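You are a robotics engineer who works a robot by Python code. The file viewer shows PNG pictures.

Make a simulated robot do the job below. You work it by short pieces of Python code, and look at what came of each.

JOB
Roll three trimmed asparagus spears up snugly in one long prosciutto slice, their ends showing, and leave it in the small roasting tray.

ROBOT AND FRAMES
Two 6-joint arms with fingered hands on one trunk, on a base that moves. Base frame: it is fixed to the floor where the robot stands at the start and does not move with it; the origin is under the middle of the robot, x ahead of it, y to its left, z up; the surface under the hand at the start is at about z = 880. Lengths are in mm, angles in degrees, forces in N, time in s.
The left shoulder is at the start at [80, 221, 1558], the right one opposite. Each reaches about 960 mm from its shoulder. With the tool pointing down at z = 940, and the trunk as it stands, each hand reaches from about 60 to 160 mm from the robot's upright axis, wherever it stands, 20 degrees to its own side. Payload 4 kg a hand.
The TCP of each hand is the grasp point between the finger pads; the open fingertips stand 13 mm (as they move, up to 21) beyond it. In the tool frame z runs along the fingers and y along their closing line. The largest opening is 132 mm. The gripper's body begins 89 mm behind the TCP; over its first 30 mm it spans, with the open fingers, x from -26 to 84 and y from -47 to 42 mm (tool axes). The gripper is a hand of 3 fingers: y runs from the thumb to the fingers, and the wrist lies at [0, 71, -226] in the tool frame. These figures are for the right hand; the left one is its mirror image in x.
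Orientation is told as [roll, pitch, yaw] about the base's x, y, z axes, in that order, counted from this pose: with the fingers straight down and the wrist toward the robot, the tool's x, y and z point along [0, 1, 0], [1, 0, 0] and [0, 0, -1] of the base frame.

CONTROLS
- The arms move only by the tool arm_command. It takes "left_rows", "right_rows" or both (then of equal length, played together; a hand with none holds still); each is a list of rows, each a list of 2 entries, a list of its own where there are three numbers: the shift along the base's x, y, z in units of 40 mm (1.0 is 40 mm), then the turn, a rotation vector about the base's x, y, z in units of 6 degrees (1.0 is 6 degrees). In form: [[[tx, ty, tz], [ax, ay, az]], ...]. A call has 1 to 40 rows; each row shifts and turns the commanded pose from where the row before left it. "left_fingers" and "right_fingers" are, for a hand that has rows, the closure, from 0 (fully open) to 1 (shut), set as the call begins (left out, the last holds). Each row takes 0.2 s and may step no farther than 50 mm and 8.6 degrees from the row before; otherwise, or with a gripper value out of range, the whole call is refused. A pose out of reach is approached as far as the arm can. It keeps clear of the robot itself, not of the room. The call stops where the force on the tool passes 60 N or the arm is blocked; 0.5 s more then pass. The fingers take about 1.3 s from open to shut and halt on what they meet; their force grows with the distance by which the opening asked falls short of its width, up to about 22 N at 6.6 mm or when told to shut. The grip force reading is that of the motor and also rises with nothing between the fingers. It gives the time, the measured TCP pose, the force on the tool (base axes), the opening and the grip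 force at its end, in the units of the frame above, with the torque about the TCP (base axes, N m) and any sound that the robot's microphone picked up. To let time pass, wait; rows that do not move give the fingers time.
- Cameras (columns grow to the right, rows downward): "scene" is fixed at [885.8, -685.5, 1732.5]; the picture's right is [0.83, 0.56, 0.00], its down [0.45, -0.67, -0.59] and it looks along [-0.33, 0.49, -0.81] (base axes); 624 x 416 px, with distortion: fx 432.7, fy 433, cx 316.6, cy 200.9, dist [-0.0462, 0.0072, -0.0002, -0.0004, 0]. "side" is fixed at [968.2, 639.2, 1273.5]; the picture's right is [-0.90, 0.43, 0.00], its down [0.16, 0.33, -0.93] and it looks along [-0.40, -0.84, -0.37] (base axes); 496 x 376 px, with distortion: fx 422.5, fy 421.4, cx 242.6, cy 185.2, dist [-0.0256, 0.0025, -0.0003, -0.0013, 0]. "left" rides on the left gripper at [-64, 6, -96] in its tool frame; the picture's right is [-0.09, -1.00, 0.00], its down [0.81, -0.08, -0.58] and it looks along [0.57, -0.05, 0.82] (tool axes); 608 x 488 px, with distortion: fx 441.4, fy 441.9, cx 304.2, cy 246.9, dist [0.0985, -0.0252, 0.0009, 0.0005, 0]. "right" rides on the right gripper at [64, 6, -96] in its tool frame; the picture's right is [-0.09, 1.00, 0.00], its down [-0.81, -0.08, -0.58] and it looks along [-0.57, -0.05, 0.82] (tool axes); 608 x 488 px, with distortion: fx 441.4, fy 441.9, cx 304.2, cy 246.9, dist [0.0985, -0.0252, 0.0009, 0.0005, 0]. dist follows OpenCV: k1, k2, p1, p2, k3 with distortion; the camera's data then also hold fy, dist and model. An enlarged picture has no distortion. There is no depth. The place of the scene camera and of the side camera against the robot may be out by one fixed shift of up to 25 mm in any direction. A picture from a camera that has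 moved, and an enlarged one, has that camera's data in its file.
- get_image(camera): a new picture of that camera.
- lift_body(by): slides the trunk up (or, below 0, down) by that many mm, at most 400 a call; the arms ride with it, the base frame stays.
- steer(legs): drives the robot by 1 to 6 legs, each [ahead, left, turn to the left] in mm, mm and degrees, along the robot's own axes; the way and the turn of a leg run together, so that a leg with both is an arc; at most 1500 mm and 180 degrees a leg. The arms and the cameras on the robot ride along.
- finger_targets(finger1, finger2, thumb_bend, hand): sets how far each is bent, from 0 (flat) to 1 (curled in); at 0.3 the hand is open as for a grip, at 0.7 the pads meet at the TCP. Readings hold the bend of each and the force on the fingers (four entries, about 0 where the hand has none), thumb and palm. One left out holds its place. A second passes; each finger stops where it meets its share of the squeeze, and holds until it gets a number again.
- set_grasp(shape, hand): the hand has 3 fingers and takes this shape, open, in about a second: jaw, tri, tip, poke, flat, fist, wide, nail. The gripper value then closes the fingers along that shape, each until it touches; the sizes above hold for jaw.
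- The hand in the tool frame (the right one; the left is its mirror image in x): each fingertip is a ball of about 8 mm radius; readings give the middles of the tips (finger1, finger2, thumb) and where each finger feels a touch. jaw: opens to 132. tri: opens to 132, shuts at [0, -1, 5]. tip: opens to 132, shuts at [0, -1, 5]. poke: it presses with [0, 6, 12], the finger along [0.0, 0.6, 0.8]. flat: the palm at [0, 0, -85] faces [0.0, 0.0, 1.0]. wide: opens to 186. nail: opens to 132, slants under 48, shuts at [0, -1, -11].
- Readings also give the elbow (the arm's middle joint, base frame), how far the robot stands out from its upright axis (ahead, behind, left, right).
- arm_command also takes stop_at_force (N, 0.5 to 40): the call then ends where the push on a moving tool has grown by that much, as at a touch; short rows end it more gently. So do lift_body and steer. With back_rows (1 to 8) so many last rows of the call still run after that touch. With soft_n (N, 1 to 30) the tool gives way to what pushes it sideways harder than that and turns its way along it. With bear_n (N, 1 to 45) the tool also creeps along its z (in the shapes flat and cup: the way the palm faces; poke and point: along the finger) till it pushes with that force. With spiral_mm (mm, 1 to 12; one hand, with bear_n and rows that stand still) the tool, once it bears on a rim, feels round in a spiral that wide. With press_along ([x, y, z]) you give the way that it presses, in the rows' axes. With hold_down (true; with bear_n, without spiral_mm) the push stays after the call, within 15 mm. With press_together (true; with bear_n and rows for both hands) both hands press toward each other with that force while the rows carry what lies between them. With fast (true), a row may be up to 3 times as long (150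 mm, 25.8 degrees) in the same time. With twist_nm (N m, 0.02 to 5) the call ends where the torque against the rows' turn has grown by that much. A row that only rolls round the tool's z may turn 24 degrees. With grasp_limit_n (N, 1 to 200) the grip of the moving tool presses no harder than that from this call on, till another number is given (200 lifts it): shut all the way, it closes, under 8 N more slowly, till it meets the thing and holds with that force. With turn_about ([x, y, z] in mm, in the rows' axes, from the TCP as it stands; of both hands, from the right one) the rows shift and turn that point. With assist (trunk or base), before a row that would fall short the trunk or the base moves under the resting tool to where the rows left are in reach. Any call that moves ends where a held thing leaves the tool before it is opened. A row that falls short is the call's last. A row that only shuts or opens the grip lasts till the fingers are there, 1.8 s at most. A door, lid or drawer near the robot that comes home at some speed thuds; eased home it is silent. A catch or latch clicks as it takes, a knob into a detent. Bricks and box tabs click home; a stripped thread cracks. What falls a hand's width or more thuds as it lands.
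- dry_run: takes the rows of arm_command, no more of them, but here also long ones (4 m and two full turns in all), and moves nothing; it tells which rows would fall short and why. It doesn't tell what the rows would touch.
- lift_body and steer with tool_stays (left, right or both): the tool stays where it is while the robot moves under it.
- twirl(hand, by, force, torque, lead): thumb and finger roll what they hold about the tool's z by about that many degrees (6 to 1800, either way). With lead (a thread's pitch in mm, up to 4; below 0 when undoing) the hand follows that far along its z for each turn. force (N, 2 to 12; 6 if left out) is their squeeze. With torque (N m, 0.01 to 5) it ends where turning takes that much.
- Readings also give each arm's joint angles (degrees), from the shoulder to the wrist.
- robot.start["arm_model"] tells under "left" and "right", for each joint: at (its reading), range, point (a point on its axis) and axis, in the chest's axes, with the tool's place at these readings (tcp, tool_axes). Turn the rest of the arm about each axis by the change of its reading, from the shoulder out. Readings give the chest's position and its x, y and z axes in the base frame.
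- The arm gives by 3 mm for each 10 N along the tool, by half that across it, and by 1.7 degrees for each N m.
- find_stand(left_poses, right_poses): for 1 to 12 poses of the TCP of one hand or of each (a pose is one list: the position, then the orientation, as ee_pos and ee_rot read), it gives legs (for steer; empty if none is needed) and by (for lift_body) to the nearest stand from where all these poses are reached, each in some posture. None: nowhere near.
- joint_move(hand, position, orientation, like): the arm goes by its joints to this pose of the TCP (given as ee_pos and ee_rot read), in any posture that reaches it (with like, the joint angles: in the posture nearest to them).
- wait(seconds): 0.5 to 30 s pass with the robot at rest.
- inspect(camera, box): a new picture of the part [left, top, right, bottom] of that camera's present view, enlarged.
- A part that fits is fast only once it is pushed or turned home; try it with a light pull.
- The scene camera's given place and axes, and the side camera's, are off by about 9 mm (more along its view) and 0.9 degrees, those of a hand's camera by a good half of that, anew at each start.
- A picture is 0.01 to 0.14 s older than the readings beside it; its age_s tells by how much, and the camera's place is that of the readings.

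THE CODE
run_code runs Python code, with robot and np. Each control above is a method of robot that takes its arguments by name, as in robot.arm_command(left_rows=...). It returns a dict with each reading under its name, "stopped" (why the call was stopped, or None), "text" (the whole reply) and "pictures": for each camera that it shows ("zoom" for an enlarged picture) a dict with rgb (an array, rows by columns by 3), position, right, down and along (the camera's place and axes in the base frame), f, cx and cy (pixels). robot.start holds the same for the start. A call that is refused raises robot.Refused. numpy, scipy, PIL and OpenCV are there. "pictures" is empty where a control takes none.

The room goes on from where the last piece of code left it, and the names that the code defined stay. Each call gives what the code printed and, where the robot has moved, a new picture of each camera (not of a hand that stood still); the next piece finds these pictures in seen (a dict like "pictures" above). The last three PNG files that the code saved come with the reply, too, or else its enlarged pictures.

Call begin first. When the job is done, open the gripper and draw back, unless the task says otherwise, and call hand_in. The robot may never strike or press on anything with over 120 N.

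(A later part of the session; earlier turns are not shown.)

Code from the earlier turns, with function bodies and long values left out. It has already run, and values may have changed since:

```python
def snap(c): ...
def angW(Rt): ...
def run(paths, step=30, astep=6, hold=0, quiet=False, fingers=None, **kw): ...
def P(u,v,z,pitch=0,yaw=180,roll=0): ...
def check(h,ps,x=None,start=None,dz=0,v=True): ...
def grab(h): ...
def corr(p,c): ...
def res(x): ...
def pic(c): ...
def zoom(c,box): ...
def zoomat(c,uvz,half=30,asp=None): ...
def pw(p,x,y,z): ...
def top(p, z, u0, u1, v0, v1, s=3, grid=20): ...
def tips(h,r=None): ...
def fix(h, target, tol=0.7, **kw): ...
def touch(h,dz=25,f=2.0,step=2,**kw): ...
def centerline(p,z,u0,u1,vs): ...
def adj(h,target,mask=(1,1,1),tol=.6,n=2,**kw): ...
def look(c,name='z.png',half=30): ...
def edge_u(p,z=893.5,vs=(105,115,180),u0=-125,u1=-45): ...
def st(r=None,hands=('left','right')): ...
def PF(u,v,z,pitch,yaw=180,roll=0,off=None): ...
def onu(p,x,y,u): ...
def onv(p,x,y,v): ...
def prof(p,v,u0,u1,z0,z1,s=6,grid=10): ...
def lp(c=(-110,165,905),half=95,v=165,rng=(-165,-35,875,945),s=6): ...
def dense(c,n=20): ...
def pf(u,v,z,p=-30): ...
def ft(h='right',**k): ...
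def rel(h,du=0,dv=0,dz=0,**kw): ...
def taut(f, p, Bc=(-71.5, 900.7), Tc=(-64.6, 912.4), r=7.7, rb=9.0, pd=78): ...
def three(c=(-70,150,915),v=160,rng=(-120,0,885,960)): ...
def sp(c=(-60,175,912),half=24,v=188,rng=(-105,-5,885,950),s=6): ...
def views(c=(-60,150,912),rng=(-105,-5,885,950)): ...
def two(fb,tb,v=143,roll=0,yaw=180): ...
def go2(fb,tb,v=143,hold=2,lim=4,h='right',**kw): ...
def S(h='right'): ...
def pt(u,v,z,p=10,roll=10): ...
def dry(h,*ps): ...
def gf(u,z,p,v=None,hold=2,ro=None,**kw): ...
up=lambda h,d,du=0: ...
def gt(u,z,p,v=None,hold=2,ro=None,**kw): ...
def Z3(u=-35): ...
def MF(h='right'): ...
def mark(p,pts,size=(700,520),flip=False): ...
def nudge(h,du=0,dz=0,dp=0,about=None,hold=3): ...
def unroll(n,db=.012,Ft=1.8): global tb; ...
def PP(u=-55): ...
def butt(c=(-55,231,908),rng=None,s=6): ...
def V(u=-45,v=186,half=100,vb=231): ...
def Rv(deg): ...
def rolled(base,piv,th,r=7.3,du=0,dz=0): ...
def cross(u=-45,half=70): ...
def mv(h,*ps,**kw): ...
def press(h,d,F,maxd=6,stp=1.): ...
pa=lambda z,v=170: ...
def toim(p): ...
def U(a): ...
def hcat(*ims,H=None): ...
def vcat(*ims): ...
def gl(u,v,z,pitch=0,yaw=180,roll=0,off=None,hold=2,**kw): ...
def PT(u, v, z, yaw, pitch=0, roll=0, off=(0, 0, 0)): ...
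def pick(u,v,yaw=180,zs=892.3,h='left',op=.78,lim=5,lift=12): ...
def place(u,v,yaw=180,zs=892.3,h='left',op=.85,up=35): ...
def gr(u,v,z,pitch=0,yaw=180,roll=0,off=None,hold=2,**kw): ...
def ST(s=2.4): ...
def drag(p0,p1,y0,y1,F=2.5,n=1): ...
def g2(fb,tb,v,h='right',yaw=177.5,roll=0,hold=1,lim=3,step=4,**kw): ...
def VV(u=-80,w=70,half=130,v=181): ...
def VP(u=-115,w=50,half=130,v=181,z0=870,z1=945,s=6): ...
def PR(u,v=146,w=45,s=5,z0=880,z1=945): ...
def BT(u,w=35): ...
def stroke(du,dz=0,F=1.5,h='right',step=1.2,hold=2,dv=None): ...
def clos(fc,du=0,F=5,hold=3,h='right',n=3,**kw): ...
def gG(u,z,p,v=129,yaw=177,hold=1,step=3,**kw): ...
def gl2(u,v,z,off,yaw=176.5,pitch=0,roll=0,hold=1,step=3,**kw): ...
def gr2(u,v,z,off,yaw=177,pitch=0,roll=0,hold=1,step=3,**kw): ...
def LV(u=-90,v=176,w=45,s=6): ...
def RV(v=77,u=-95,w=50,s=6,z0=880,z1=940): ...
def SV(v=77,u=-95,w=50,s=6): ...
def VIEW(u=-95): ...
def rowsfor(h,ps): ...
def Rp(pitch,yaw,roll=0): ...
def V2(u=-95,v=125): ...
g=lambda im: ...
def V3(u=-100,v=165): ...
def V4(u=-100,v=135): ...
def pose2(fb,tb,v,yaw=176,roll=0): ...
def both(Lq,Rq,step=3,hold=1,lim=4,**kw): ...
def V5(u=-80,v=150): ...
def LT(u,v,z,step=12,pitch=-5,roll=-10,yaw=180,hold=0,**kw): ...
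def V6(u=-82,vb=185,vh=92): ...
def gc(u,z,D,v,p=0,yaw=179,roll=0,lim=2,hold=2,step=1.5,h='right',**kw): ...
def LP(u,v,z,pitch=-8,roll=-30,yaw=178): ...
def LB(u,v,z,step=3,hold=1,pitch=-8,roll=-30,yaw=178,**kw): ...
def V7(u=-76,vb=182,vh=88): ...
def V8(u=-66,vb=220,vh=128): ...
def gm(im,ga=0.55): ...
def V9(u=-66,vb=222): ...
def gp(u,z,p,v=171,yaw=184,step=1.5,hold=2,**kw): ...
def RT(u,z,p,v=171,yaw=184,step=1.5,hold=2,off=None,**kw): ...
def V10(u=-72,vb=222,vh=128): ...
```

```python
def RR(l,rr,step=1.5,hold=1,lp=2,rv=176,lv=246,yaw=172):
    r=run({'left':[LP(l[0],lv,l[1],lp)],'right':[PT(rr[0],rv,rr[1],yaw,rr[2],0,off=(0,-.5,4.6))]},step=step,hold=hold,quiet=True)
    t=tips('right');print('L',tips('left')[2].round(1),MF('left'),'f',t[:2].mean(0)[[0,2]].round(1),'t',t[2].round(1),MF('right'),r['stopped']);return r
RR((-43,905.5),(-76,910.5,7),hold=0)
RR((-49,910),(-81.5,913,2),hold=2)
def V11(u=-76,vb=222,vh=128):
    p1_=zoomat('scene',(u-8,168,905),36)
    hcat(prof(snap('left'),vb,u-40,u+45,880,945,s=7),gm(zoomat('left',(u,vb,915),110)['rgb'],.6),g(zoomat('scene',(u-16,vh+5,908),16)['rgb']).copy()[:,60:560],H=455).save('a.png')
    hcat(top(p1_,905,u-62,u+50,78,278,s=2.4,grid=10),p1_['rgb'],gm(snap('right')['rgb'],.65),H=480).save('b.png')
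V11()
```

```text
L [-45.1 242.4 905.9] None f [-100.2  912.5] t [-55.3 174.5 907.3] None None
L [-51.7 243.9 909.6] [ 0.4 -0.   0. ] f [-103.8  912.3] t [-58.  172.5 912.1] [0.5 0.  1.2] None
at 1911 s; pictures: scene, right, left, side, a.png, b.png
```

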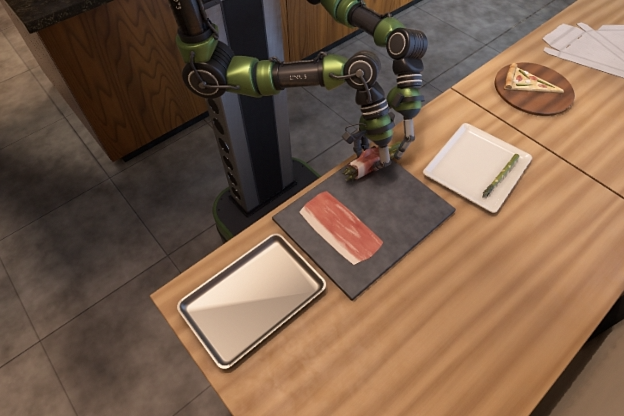

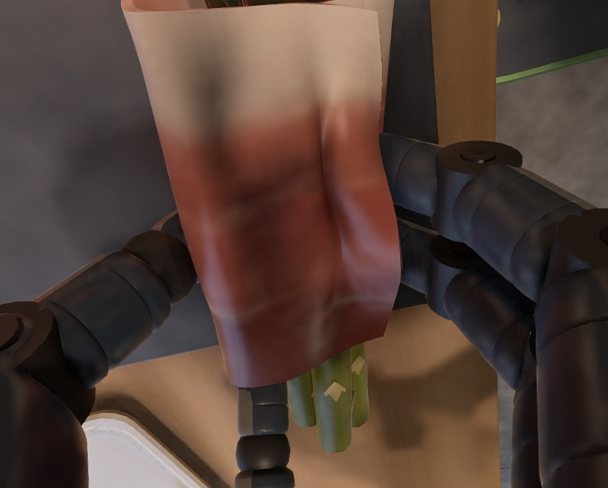

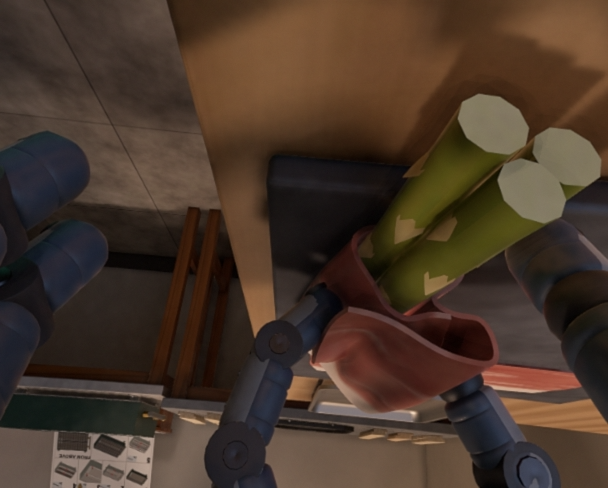

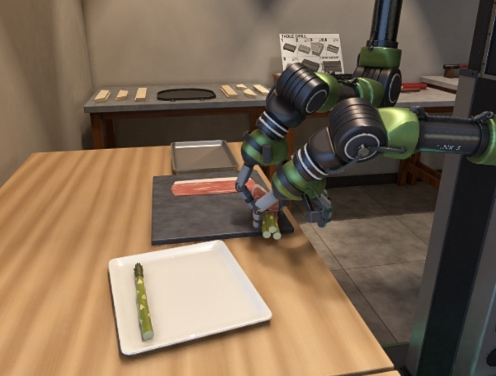

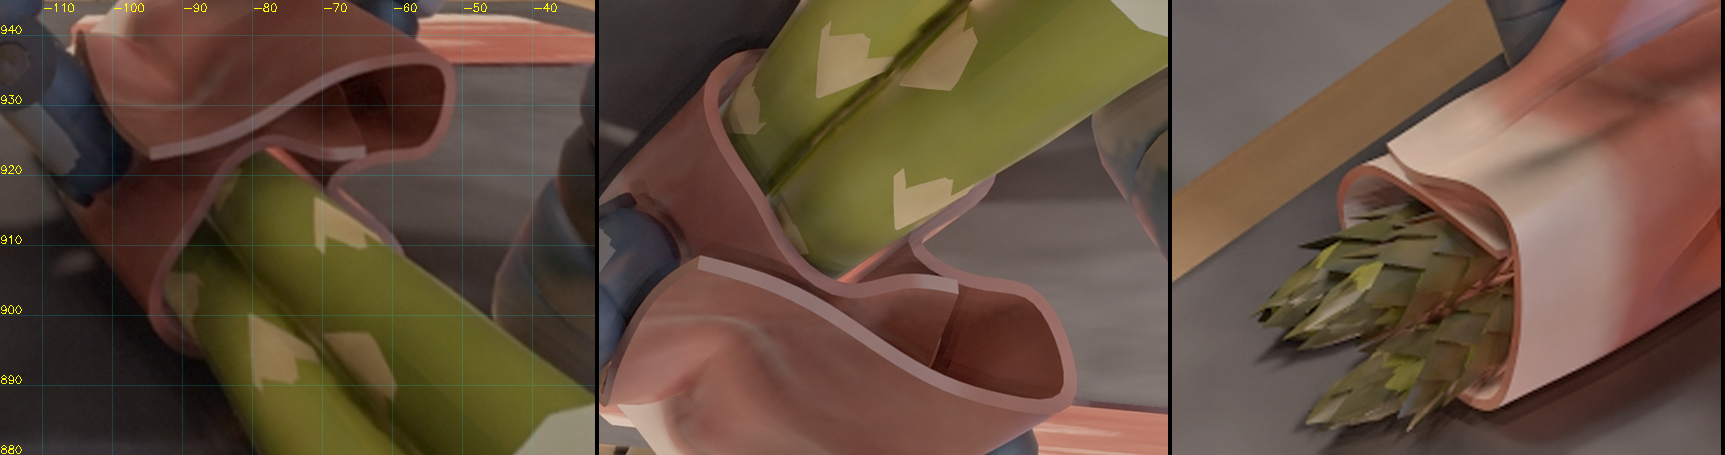

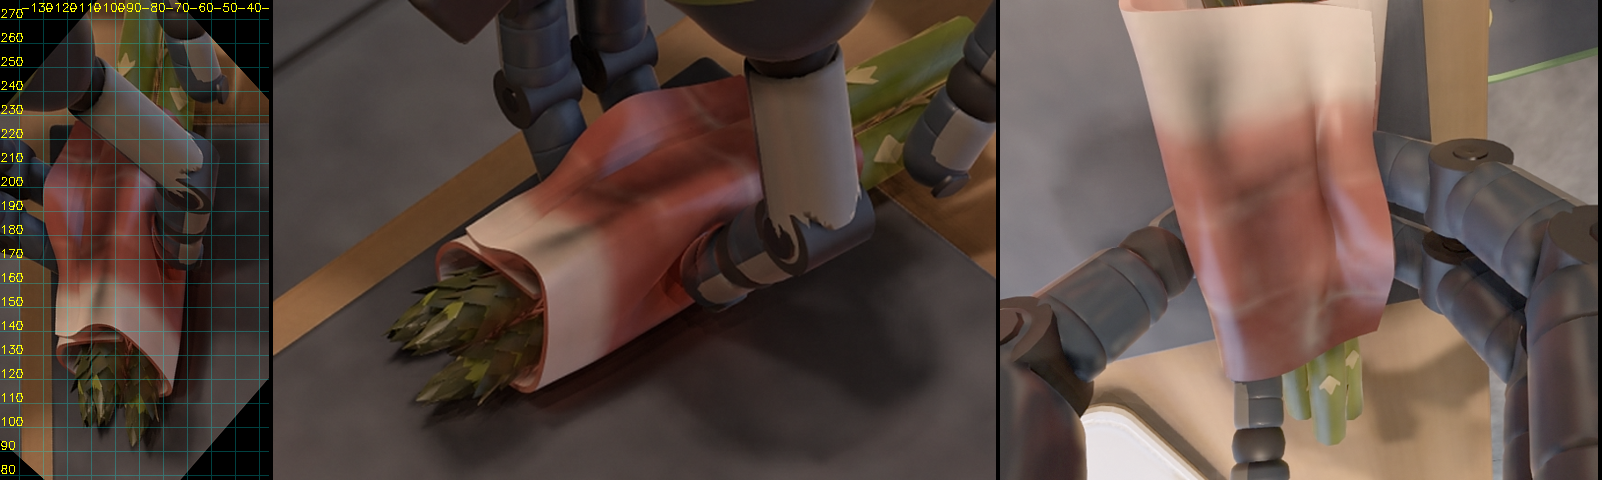

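```python
LB(-40,246,912,step=3,hold=0,pitch=2)
LB(-36,250,950,step=10,hold=0,pitch=2)
gc(-81,912.5,38,175,p=0,yaw=171,lim=2.5,hold=4)
gp(-81,914,0,v=175,yaw=171,hold=3)
V10(-72)
```

```text
LB [-40.8 242.9 913.2] F [-0.4  0.3  0.6] FR [ 0.1 -0.7  0.6] 
LB [-39.6 247.9 948.5] F [0.5 0.7 0. ] FR [-0.3  0.6 -0.1] 
f [-102.8  910.6] t [-62.3 913.2] v 172.1 D 41.1 F [-0.4  0.6  2. ] g 2.3 
f [-102.1  912.7] t [-62.2 915. ] v 173.2 D 40.6 F [-0.8 -0.3  0.4] g 2.4
at 1916 s; pictures: scene, right, left, side, a.png, b.png
```

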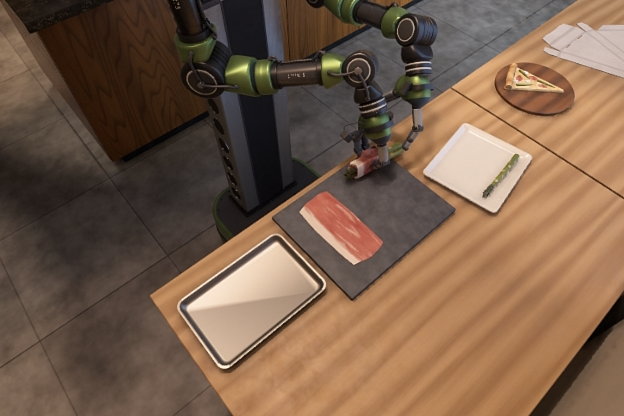

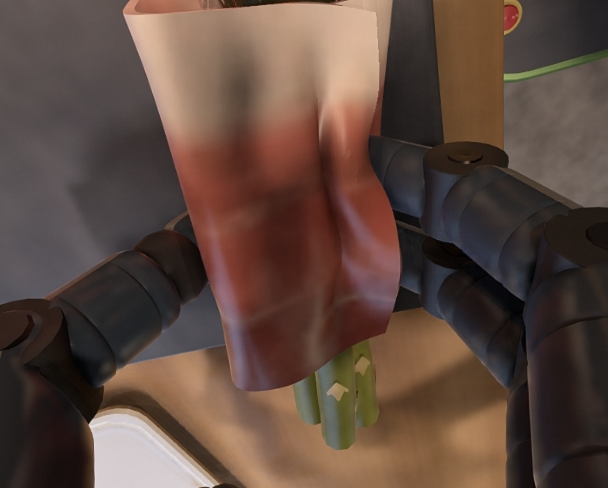

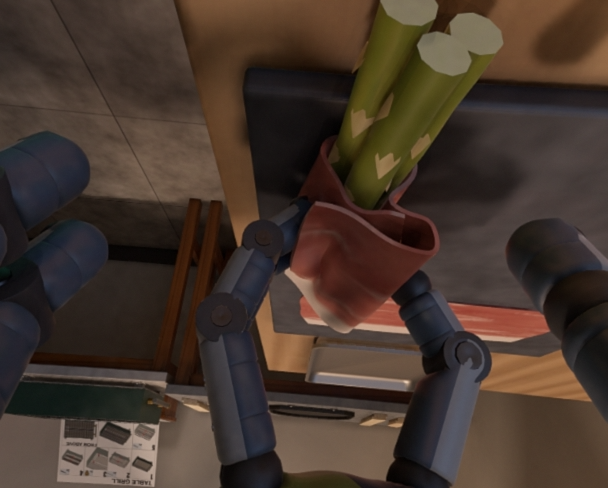

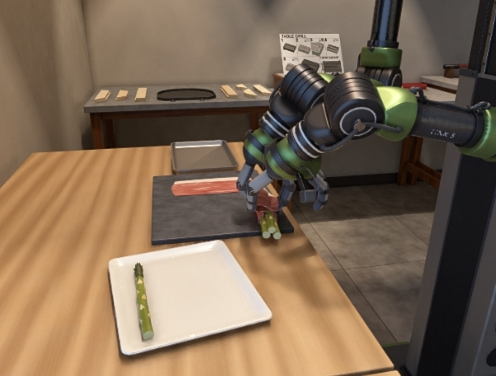

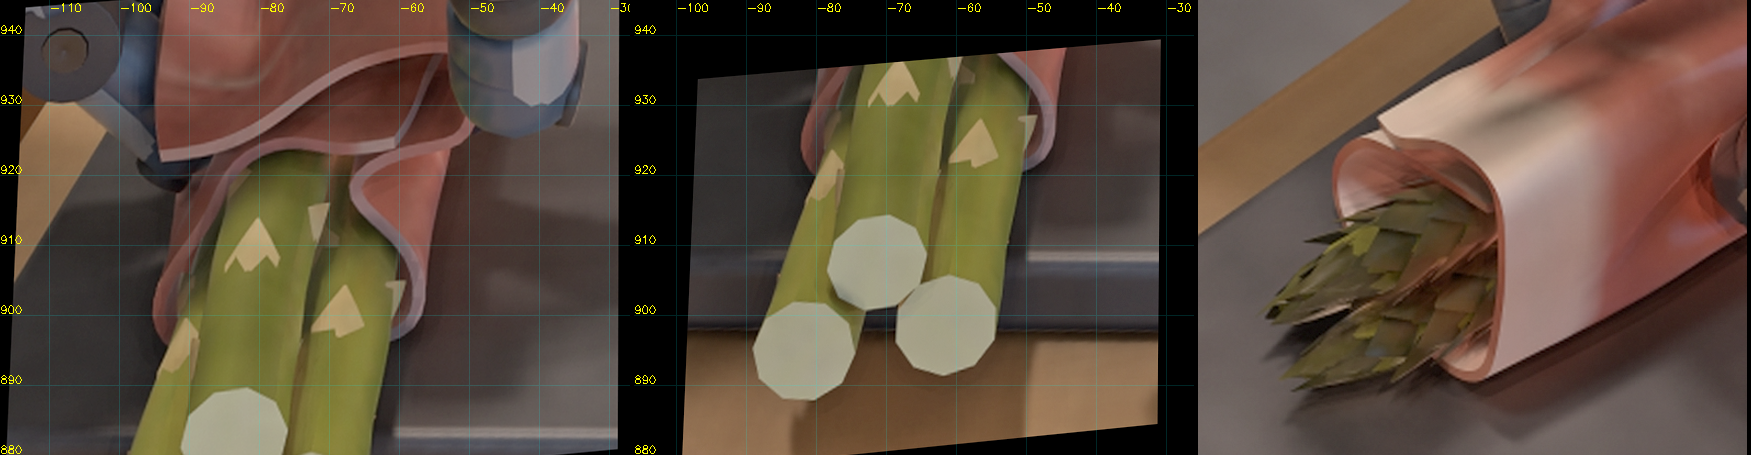

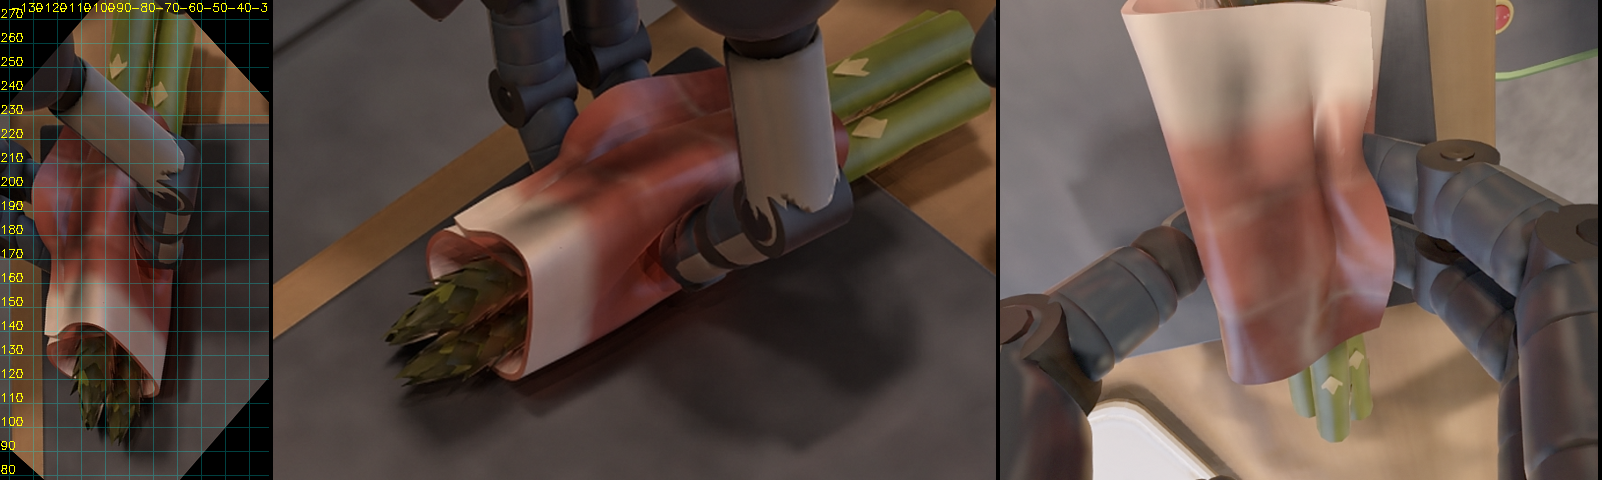

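```python
gp(-72,914.3,0,v=174,yaw=174.5,hold=2,step=2)
gp(-62,914.3,0,v=173,yaw=178,hold=3,step=2)
V10(-62)
```

```text
f [-92.  913.3] t [-53.6 914.8] v 171.5 D 38.6 F [-0.8  0.7  0.7] g 2.9 
f [-79.5 914. ] t [-44.1 914.4] v 171.5 D 35.5 F [-1.  -0.1  1.8] g 0.4
at 1920 s; pictures: scene, right, side, a.png, b.png
```

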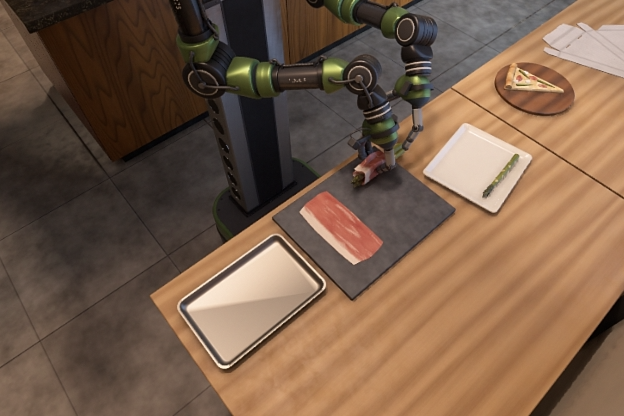

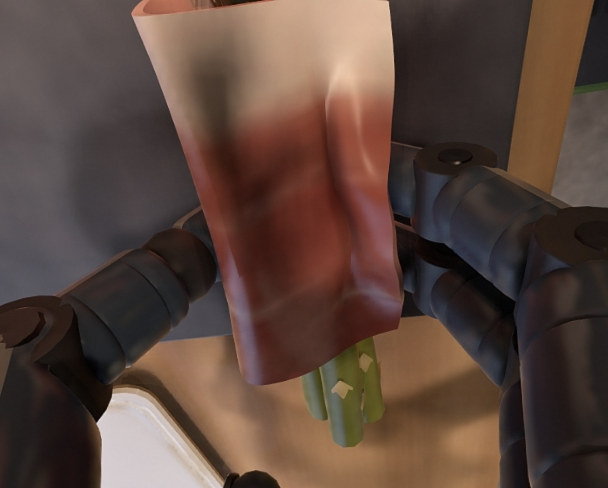

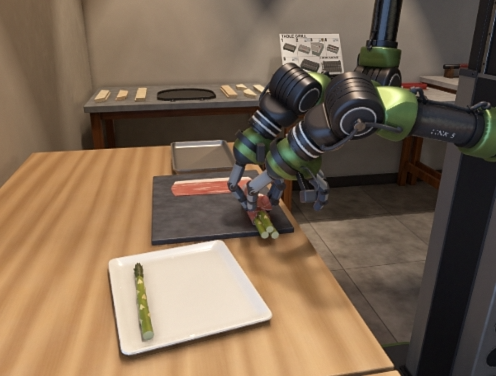

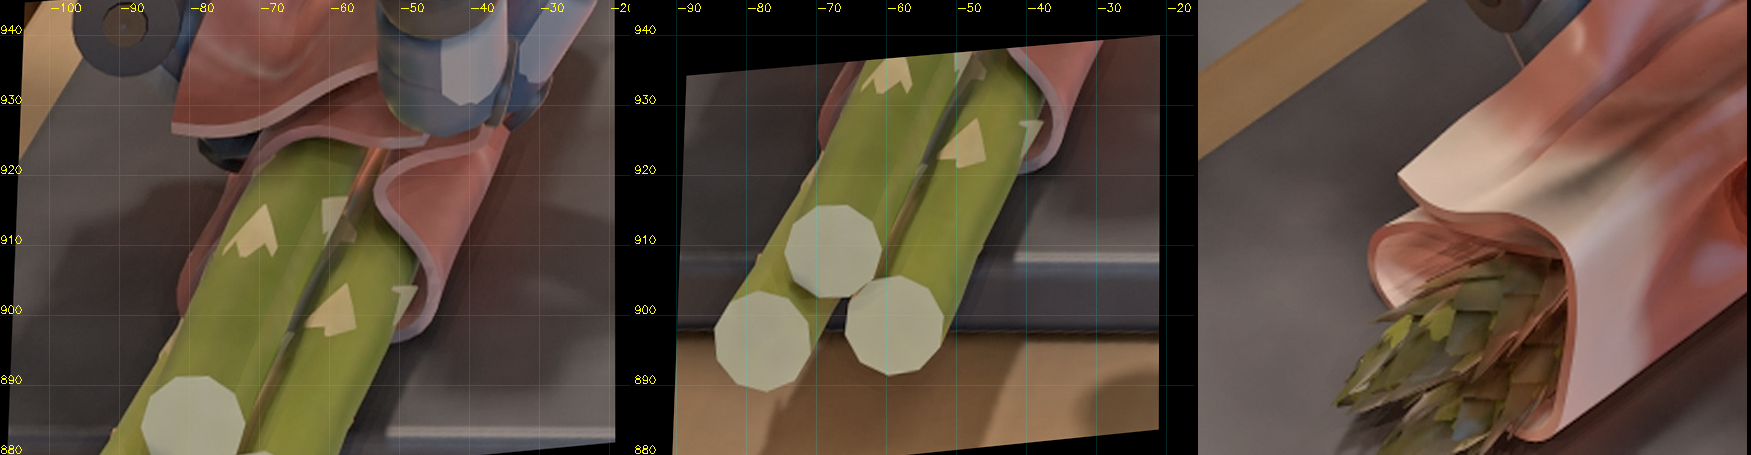

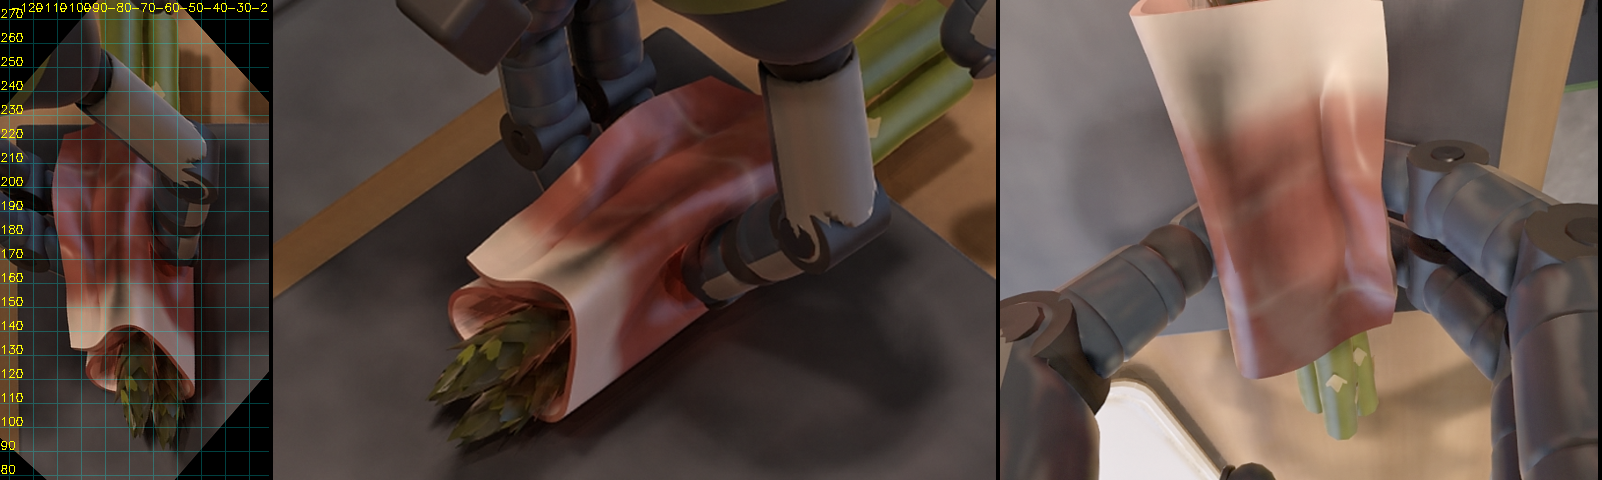

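```python
g2((-79,918.5),(-40,913),172,yaw=182,hold=1,lim=3,step=1.5)
g2((-77,923),(-39,912.5),171,yaw=183,hold=0,lim=3,step=1.5)
g2((-73.5,928),(-37.5,912.5),170,yaw=183,hold=0,lim=3,step=2)
g2((-67,932),(-35,912),170,yaw=183,hold=0,lim=3,step=2)
g2((-61,933),(-31,911),170,yaw=183,hold=2,lim=3,step=2)
LB(-100,250,955,step=10,hold=0)
LB(-98,200,935,step=8,hold=0)
LB(-93,174,920,step=5,hold=0)
LB(-85,173,917,step=2,hold=2)
V10(-62)
```

```text
f [-79.6 917.7] t [-39.8 911.7] v 171.7 p 8 F [-0.7 -0.3  0.3] ff [0. 0. 0.] 
f [-76.5 922.8] t [-37.7 911.6] v 172.3 p 15 F [-0.2  0.1 -0.8] ff [0.  0.  0.1] 
f [-72.9 928.5] t [-36.1 912.1] v 170.6 p 23 F [0.8 0.2 0.7] ff [0.  0.  0.1] 
f [-63.9 931.7] t [-36.4 913. ] v 171.7 p 32 F [-0.7  0.1  0.5] ff [0.  0.  0.1] 
f [-58.1 931.4] t [-32.  910.9] v 171.1 p 36 F [ 0.3 -0.3  0.3] ff [0.1 0.  0.1] 
LB [-100.5  249.3  954.9] F [-0.4 -1.3  0.4] FR [ 0.4 -0.5 -0.5] 
LB [-99.9 196.9 933.9] F [ 0.2 -0.4  1. ] FR [ 0.4  0.6 -0.3] 
LB [-95.9 172.6 919.2] F [-0.5 -0.1  0. ] FR [ 0.6  0.3 -0.5] 
LB [-88.1 170.8 917.8] F [ 0.6 -0.  -0. ] FR [0.2 0.4 0.6]
at 1933 s; pictures: scene, right, left, side, a.png, b.png
```

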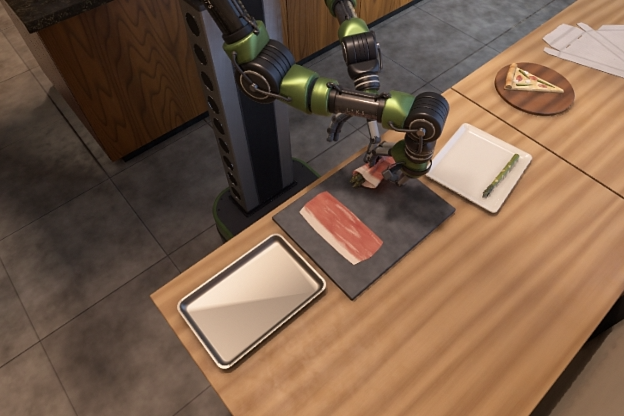

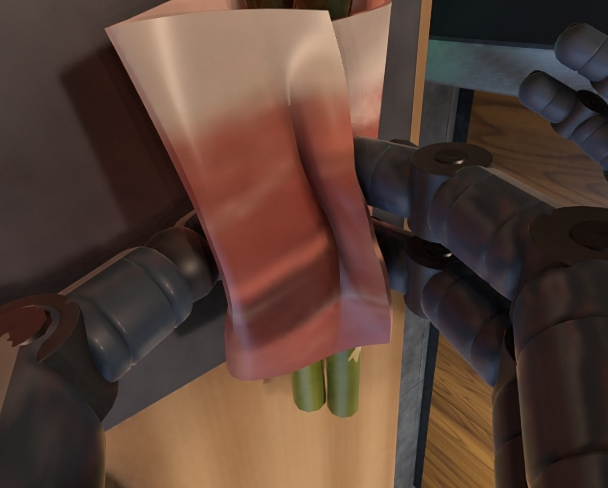

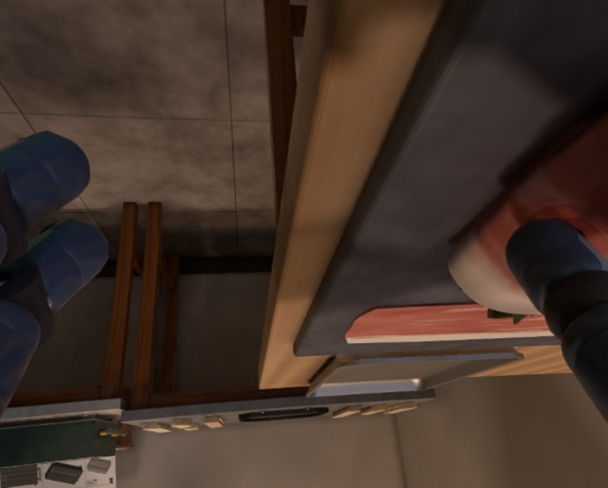

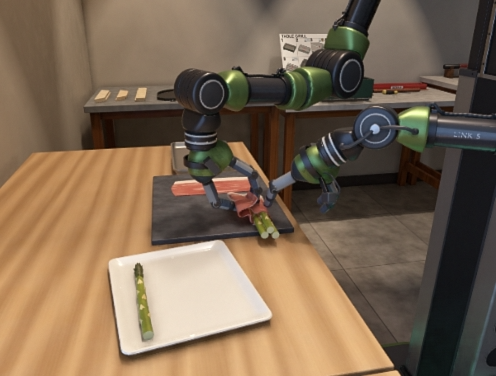

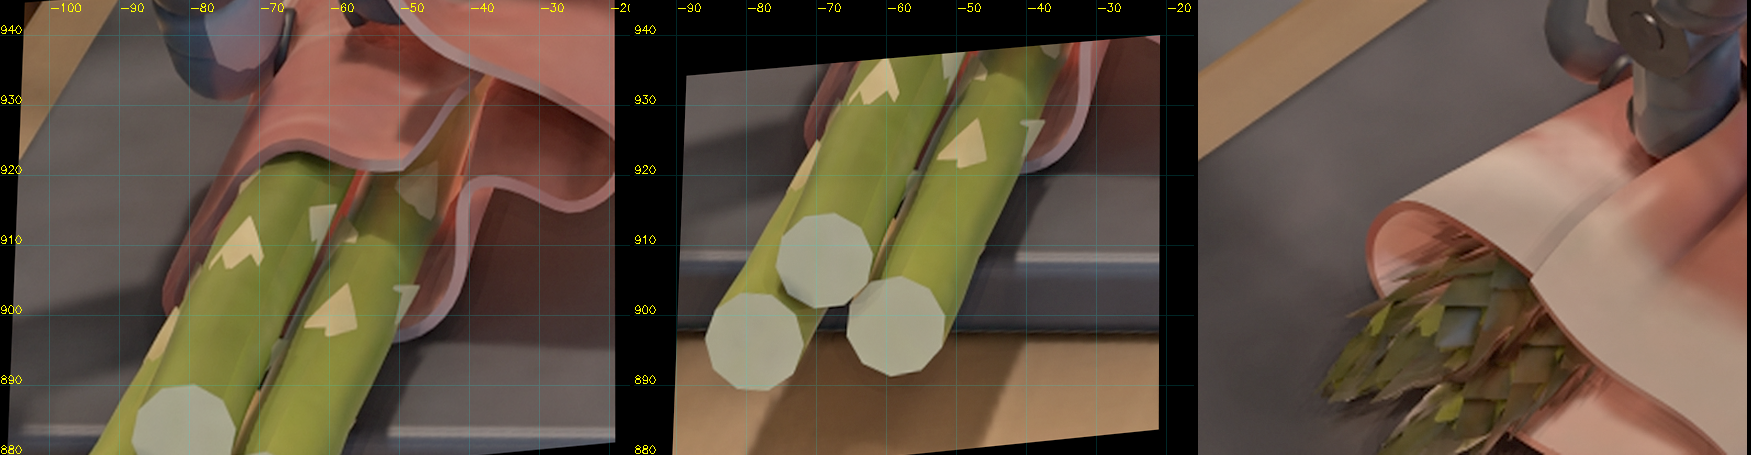

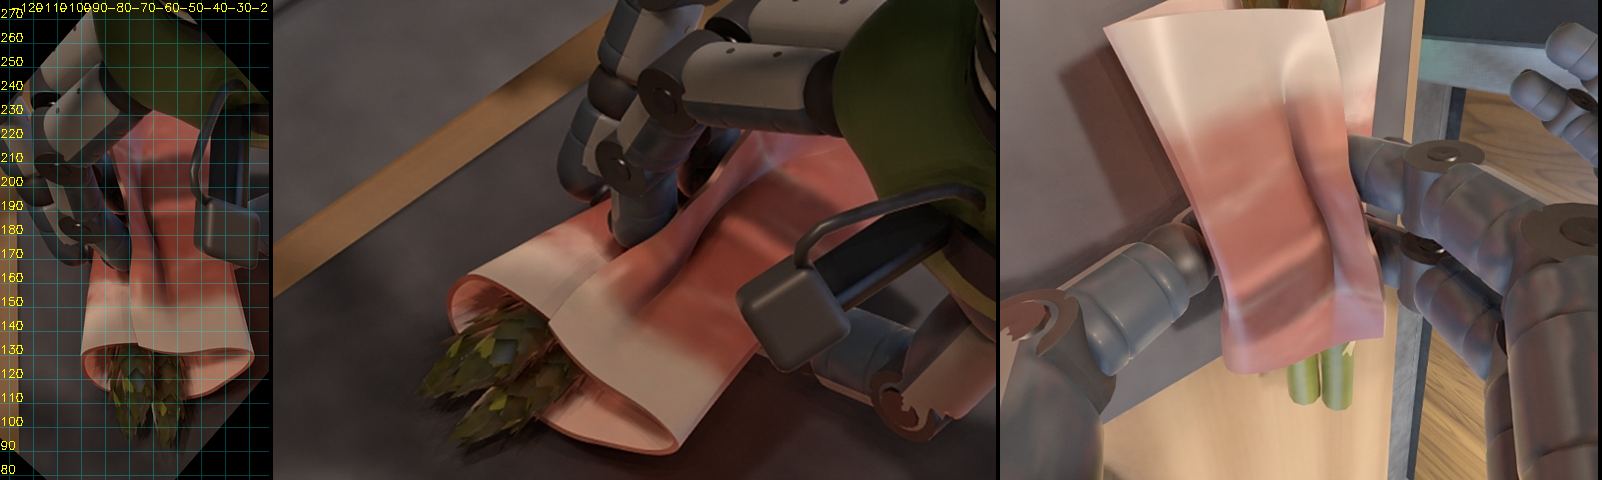

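```python
for u_ in (-81.5,-79.5,-78):
    LB(u_,174,914,step=1.5,hold=3)
    if np.linalg.norm(MF('left'))>0.9: break
gp(-42.5,921.3,38,v=170,yaw=183,hold=2)
gp(-39,918.5,38,v=170,yaw=183,hold=3)
V10(-55)
```

```text
LB [-84.6 170.3 915.5] F [-1.8 -0.   3.5] FR [ 0.3 -0.7  0.7] 
f [-55.5 930.7] t [-29.4 910.2] v 171.2 D 33.3 F [0.2 0.1 0. ] g 0.6 
f [-52.3 929.4] t [-26.2 908.9] v 170.8 D 33.3 F [ 0.1  0.1 -0.2] g 0.1
at 1937 s; pictures: scene, right, left, side, a.png, b.png
```

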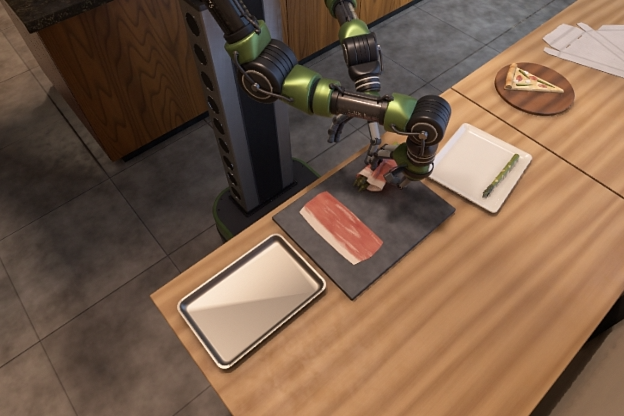

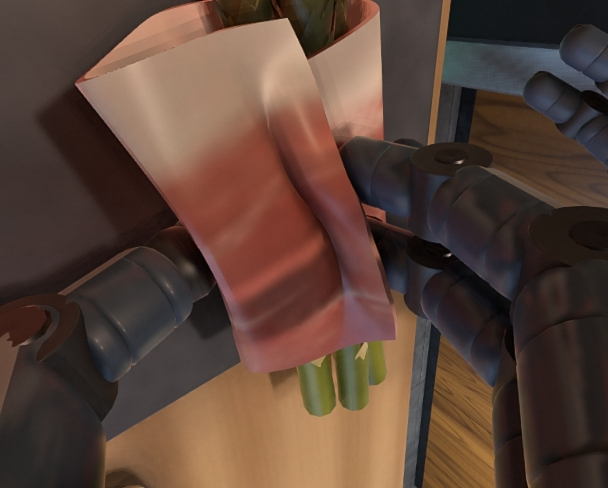

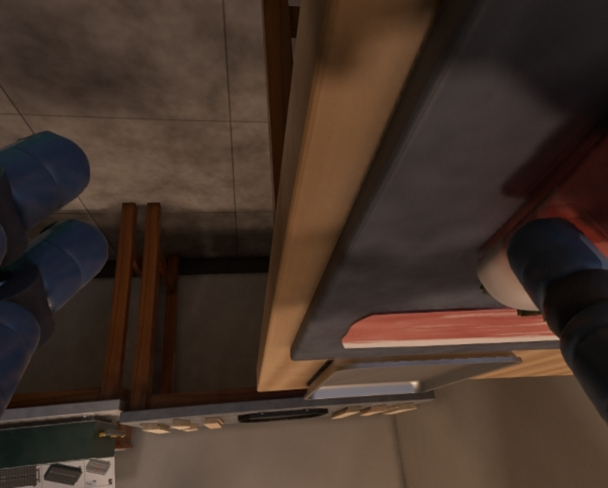

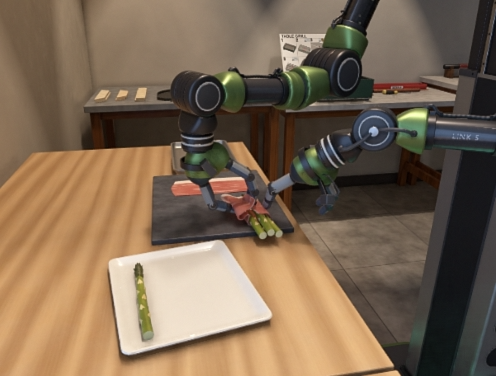

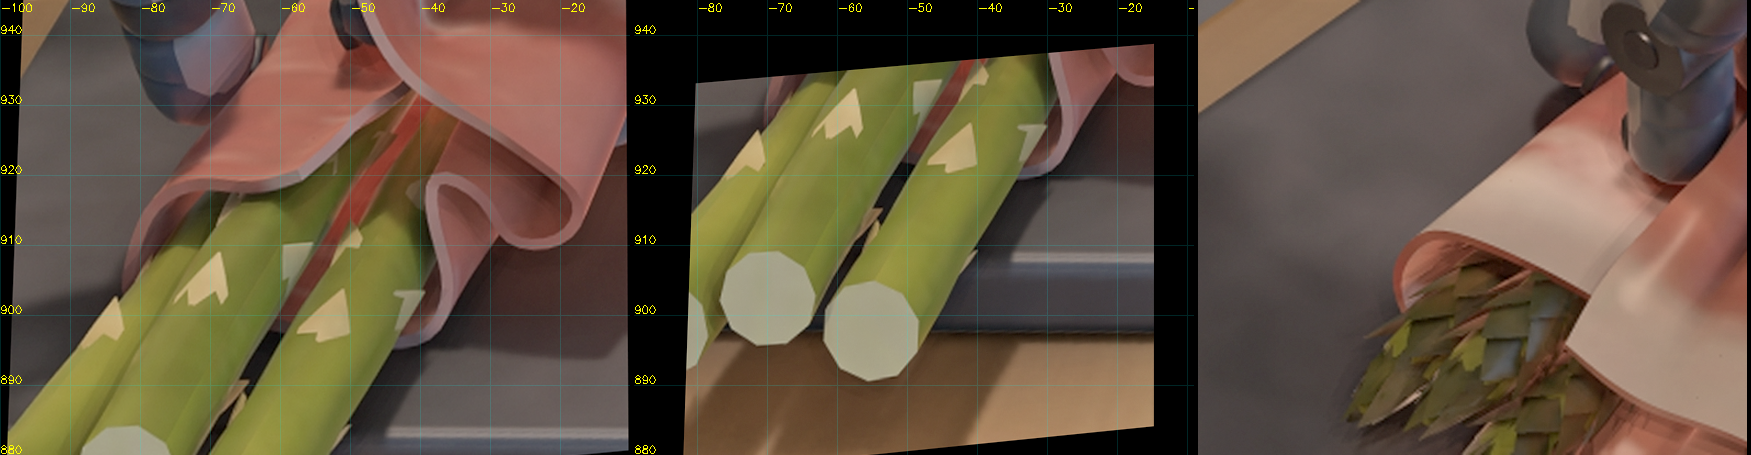

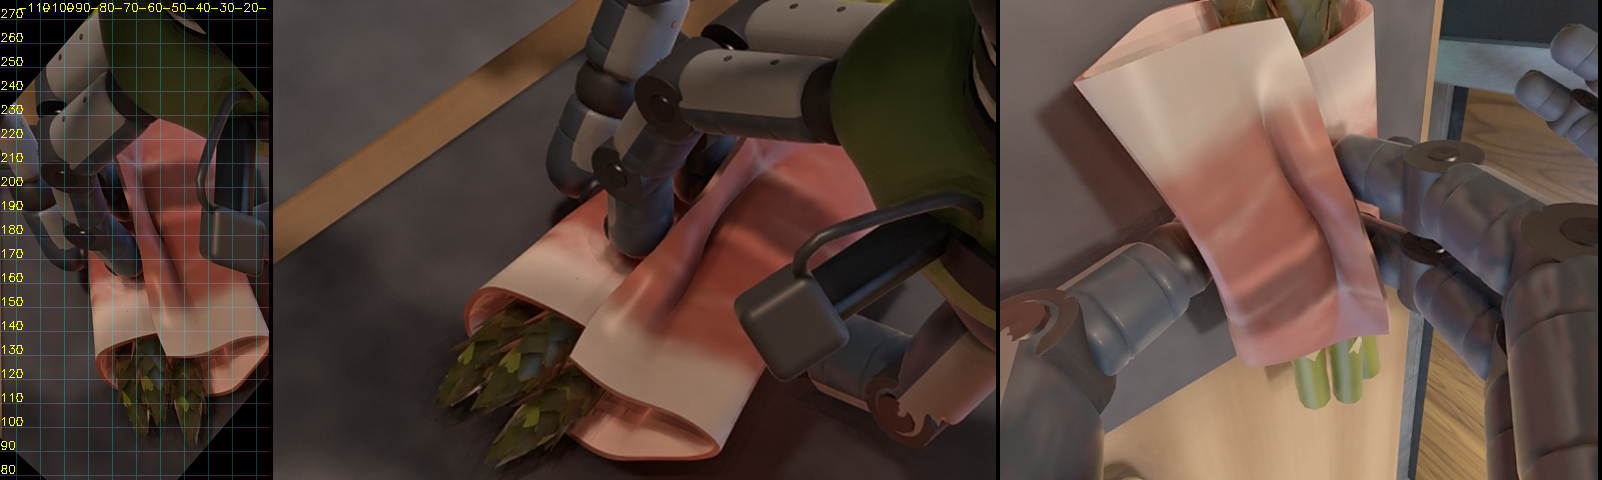

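```python
hcat(prof(zoomat('side',(-70,268,902),18),268,-105,-35,880,930,s=9),gm(zoomat('side',(-62,235,903),18)['rgb'],.6),gm(zoomat('scene',(-58,112,903),12)['rgb'],.5),H=450).save('a.png')
print(tips('left')[2],MF('left'))
```

```text
[-84.1 173.  913.5] [-0.7  0.   0.4]
at 1937 s; pictures: a.png
```

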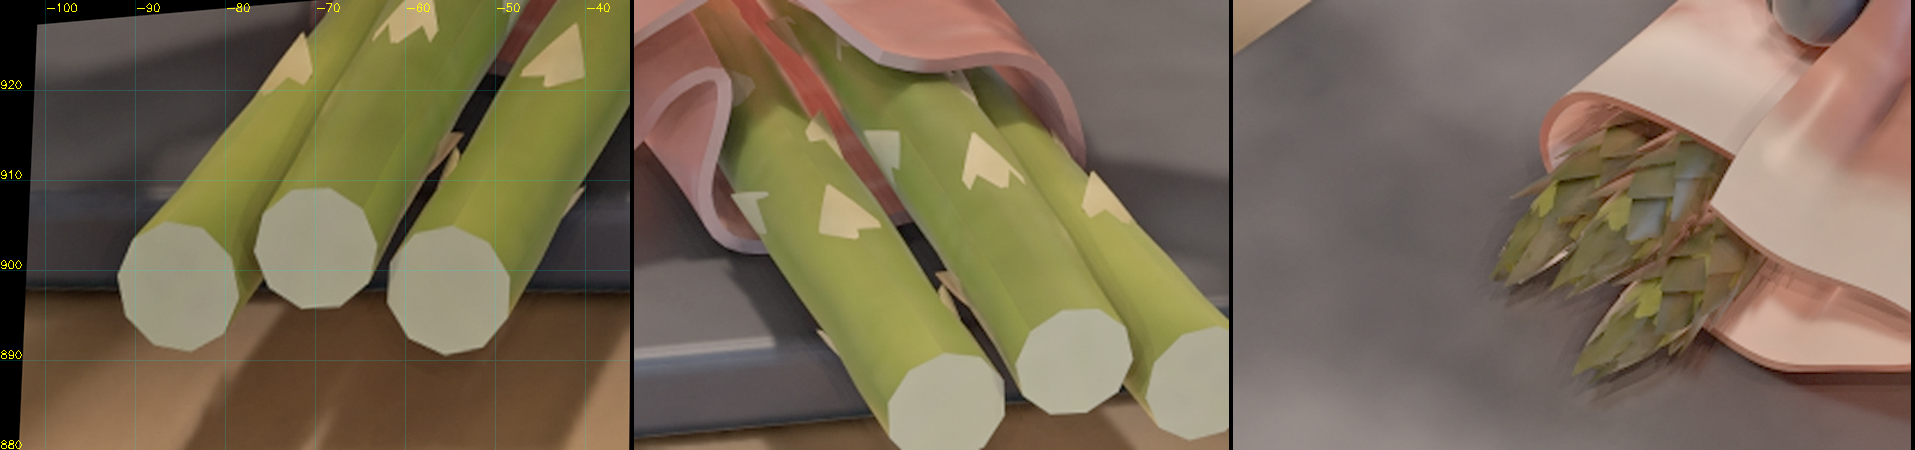

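```python
LB(-82,176,919,step=2,hold=0)
LB(-72,176,921,step=3,hold=1)
for z_ in (918,916.8,915.6,914.6):
    LB(-70.5,176,z_,step=1.2,hold=3)
    if MF('left')[2]>1.0: break
V10(-62)
```

```text
LB [-85.2 173.4 916.9] F [-0.   0.9 -0.4] FR [-0.1  0.6 -0.2] 
LB [-76.1 173.2 920.5] F [0.2 0.1 0.4] FR [0.3 0.5 0.4] 
LB [-73.7 174.8 918.2] F [-1.2 -0.3  2.4] FR [ 0.1 -0.2 -0.4]
at 1940 s; pictures: scene, left, side, a.png, b.png
```

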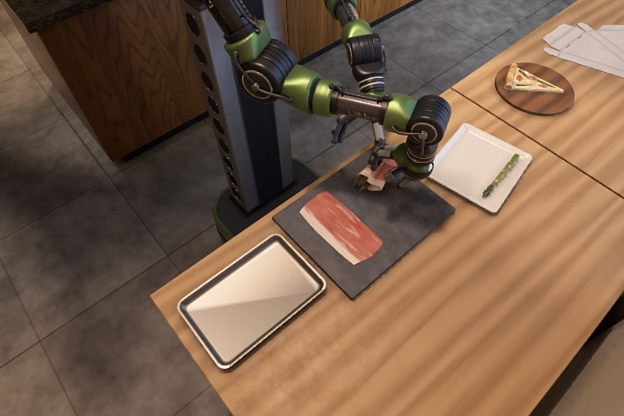

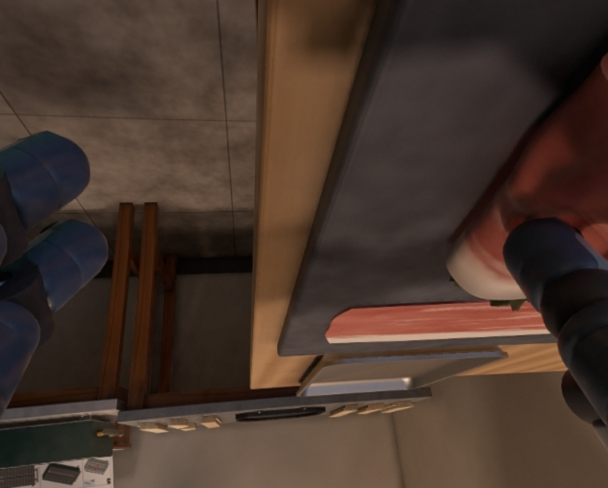

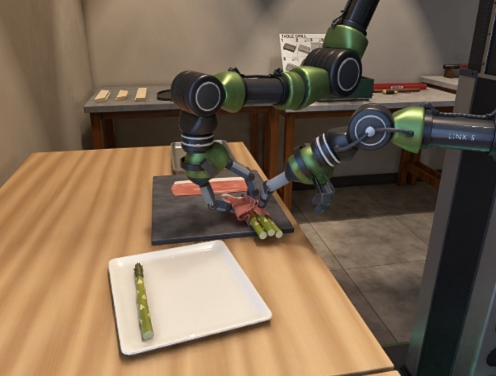

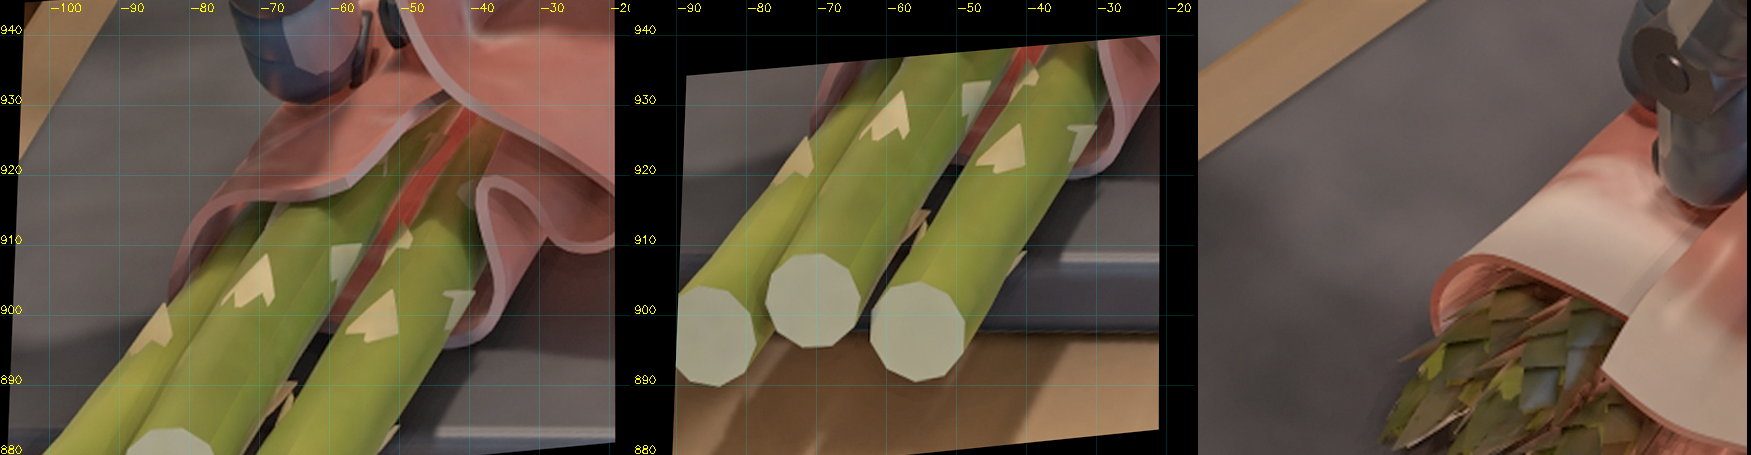

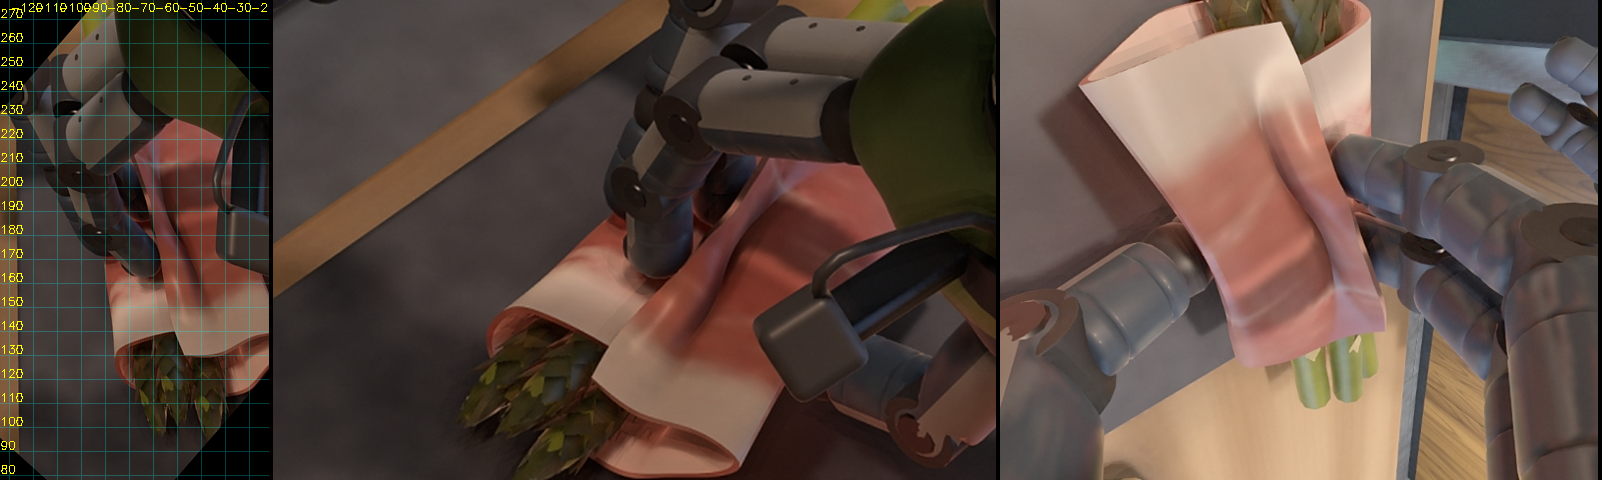

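```python
LB(-76,176,917.3,step=1.5,hold=2)
LB(-82,176,916,step=1.5,hold=2)
LB(-88.5,176,914,step=1.5,hold=3)
V10(-62)
```

```text
LB [-76.8 175.6 917.9] F [-0.5 -0.   1.2] FR [0.  0.3 0. ] 
LB [-84.2 176.  919.1] F [-0.4 -0.6  3.4] FR [ 0.6 -0.8 -0.7] 
LB [-92.8 175.1 913.1] F [-1.2 -0.   2.4] FR [ 0.2 -0.3 -0.1]
at 1945 s; pictures: scene, left, side, a.png, b.png
```

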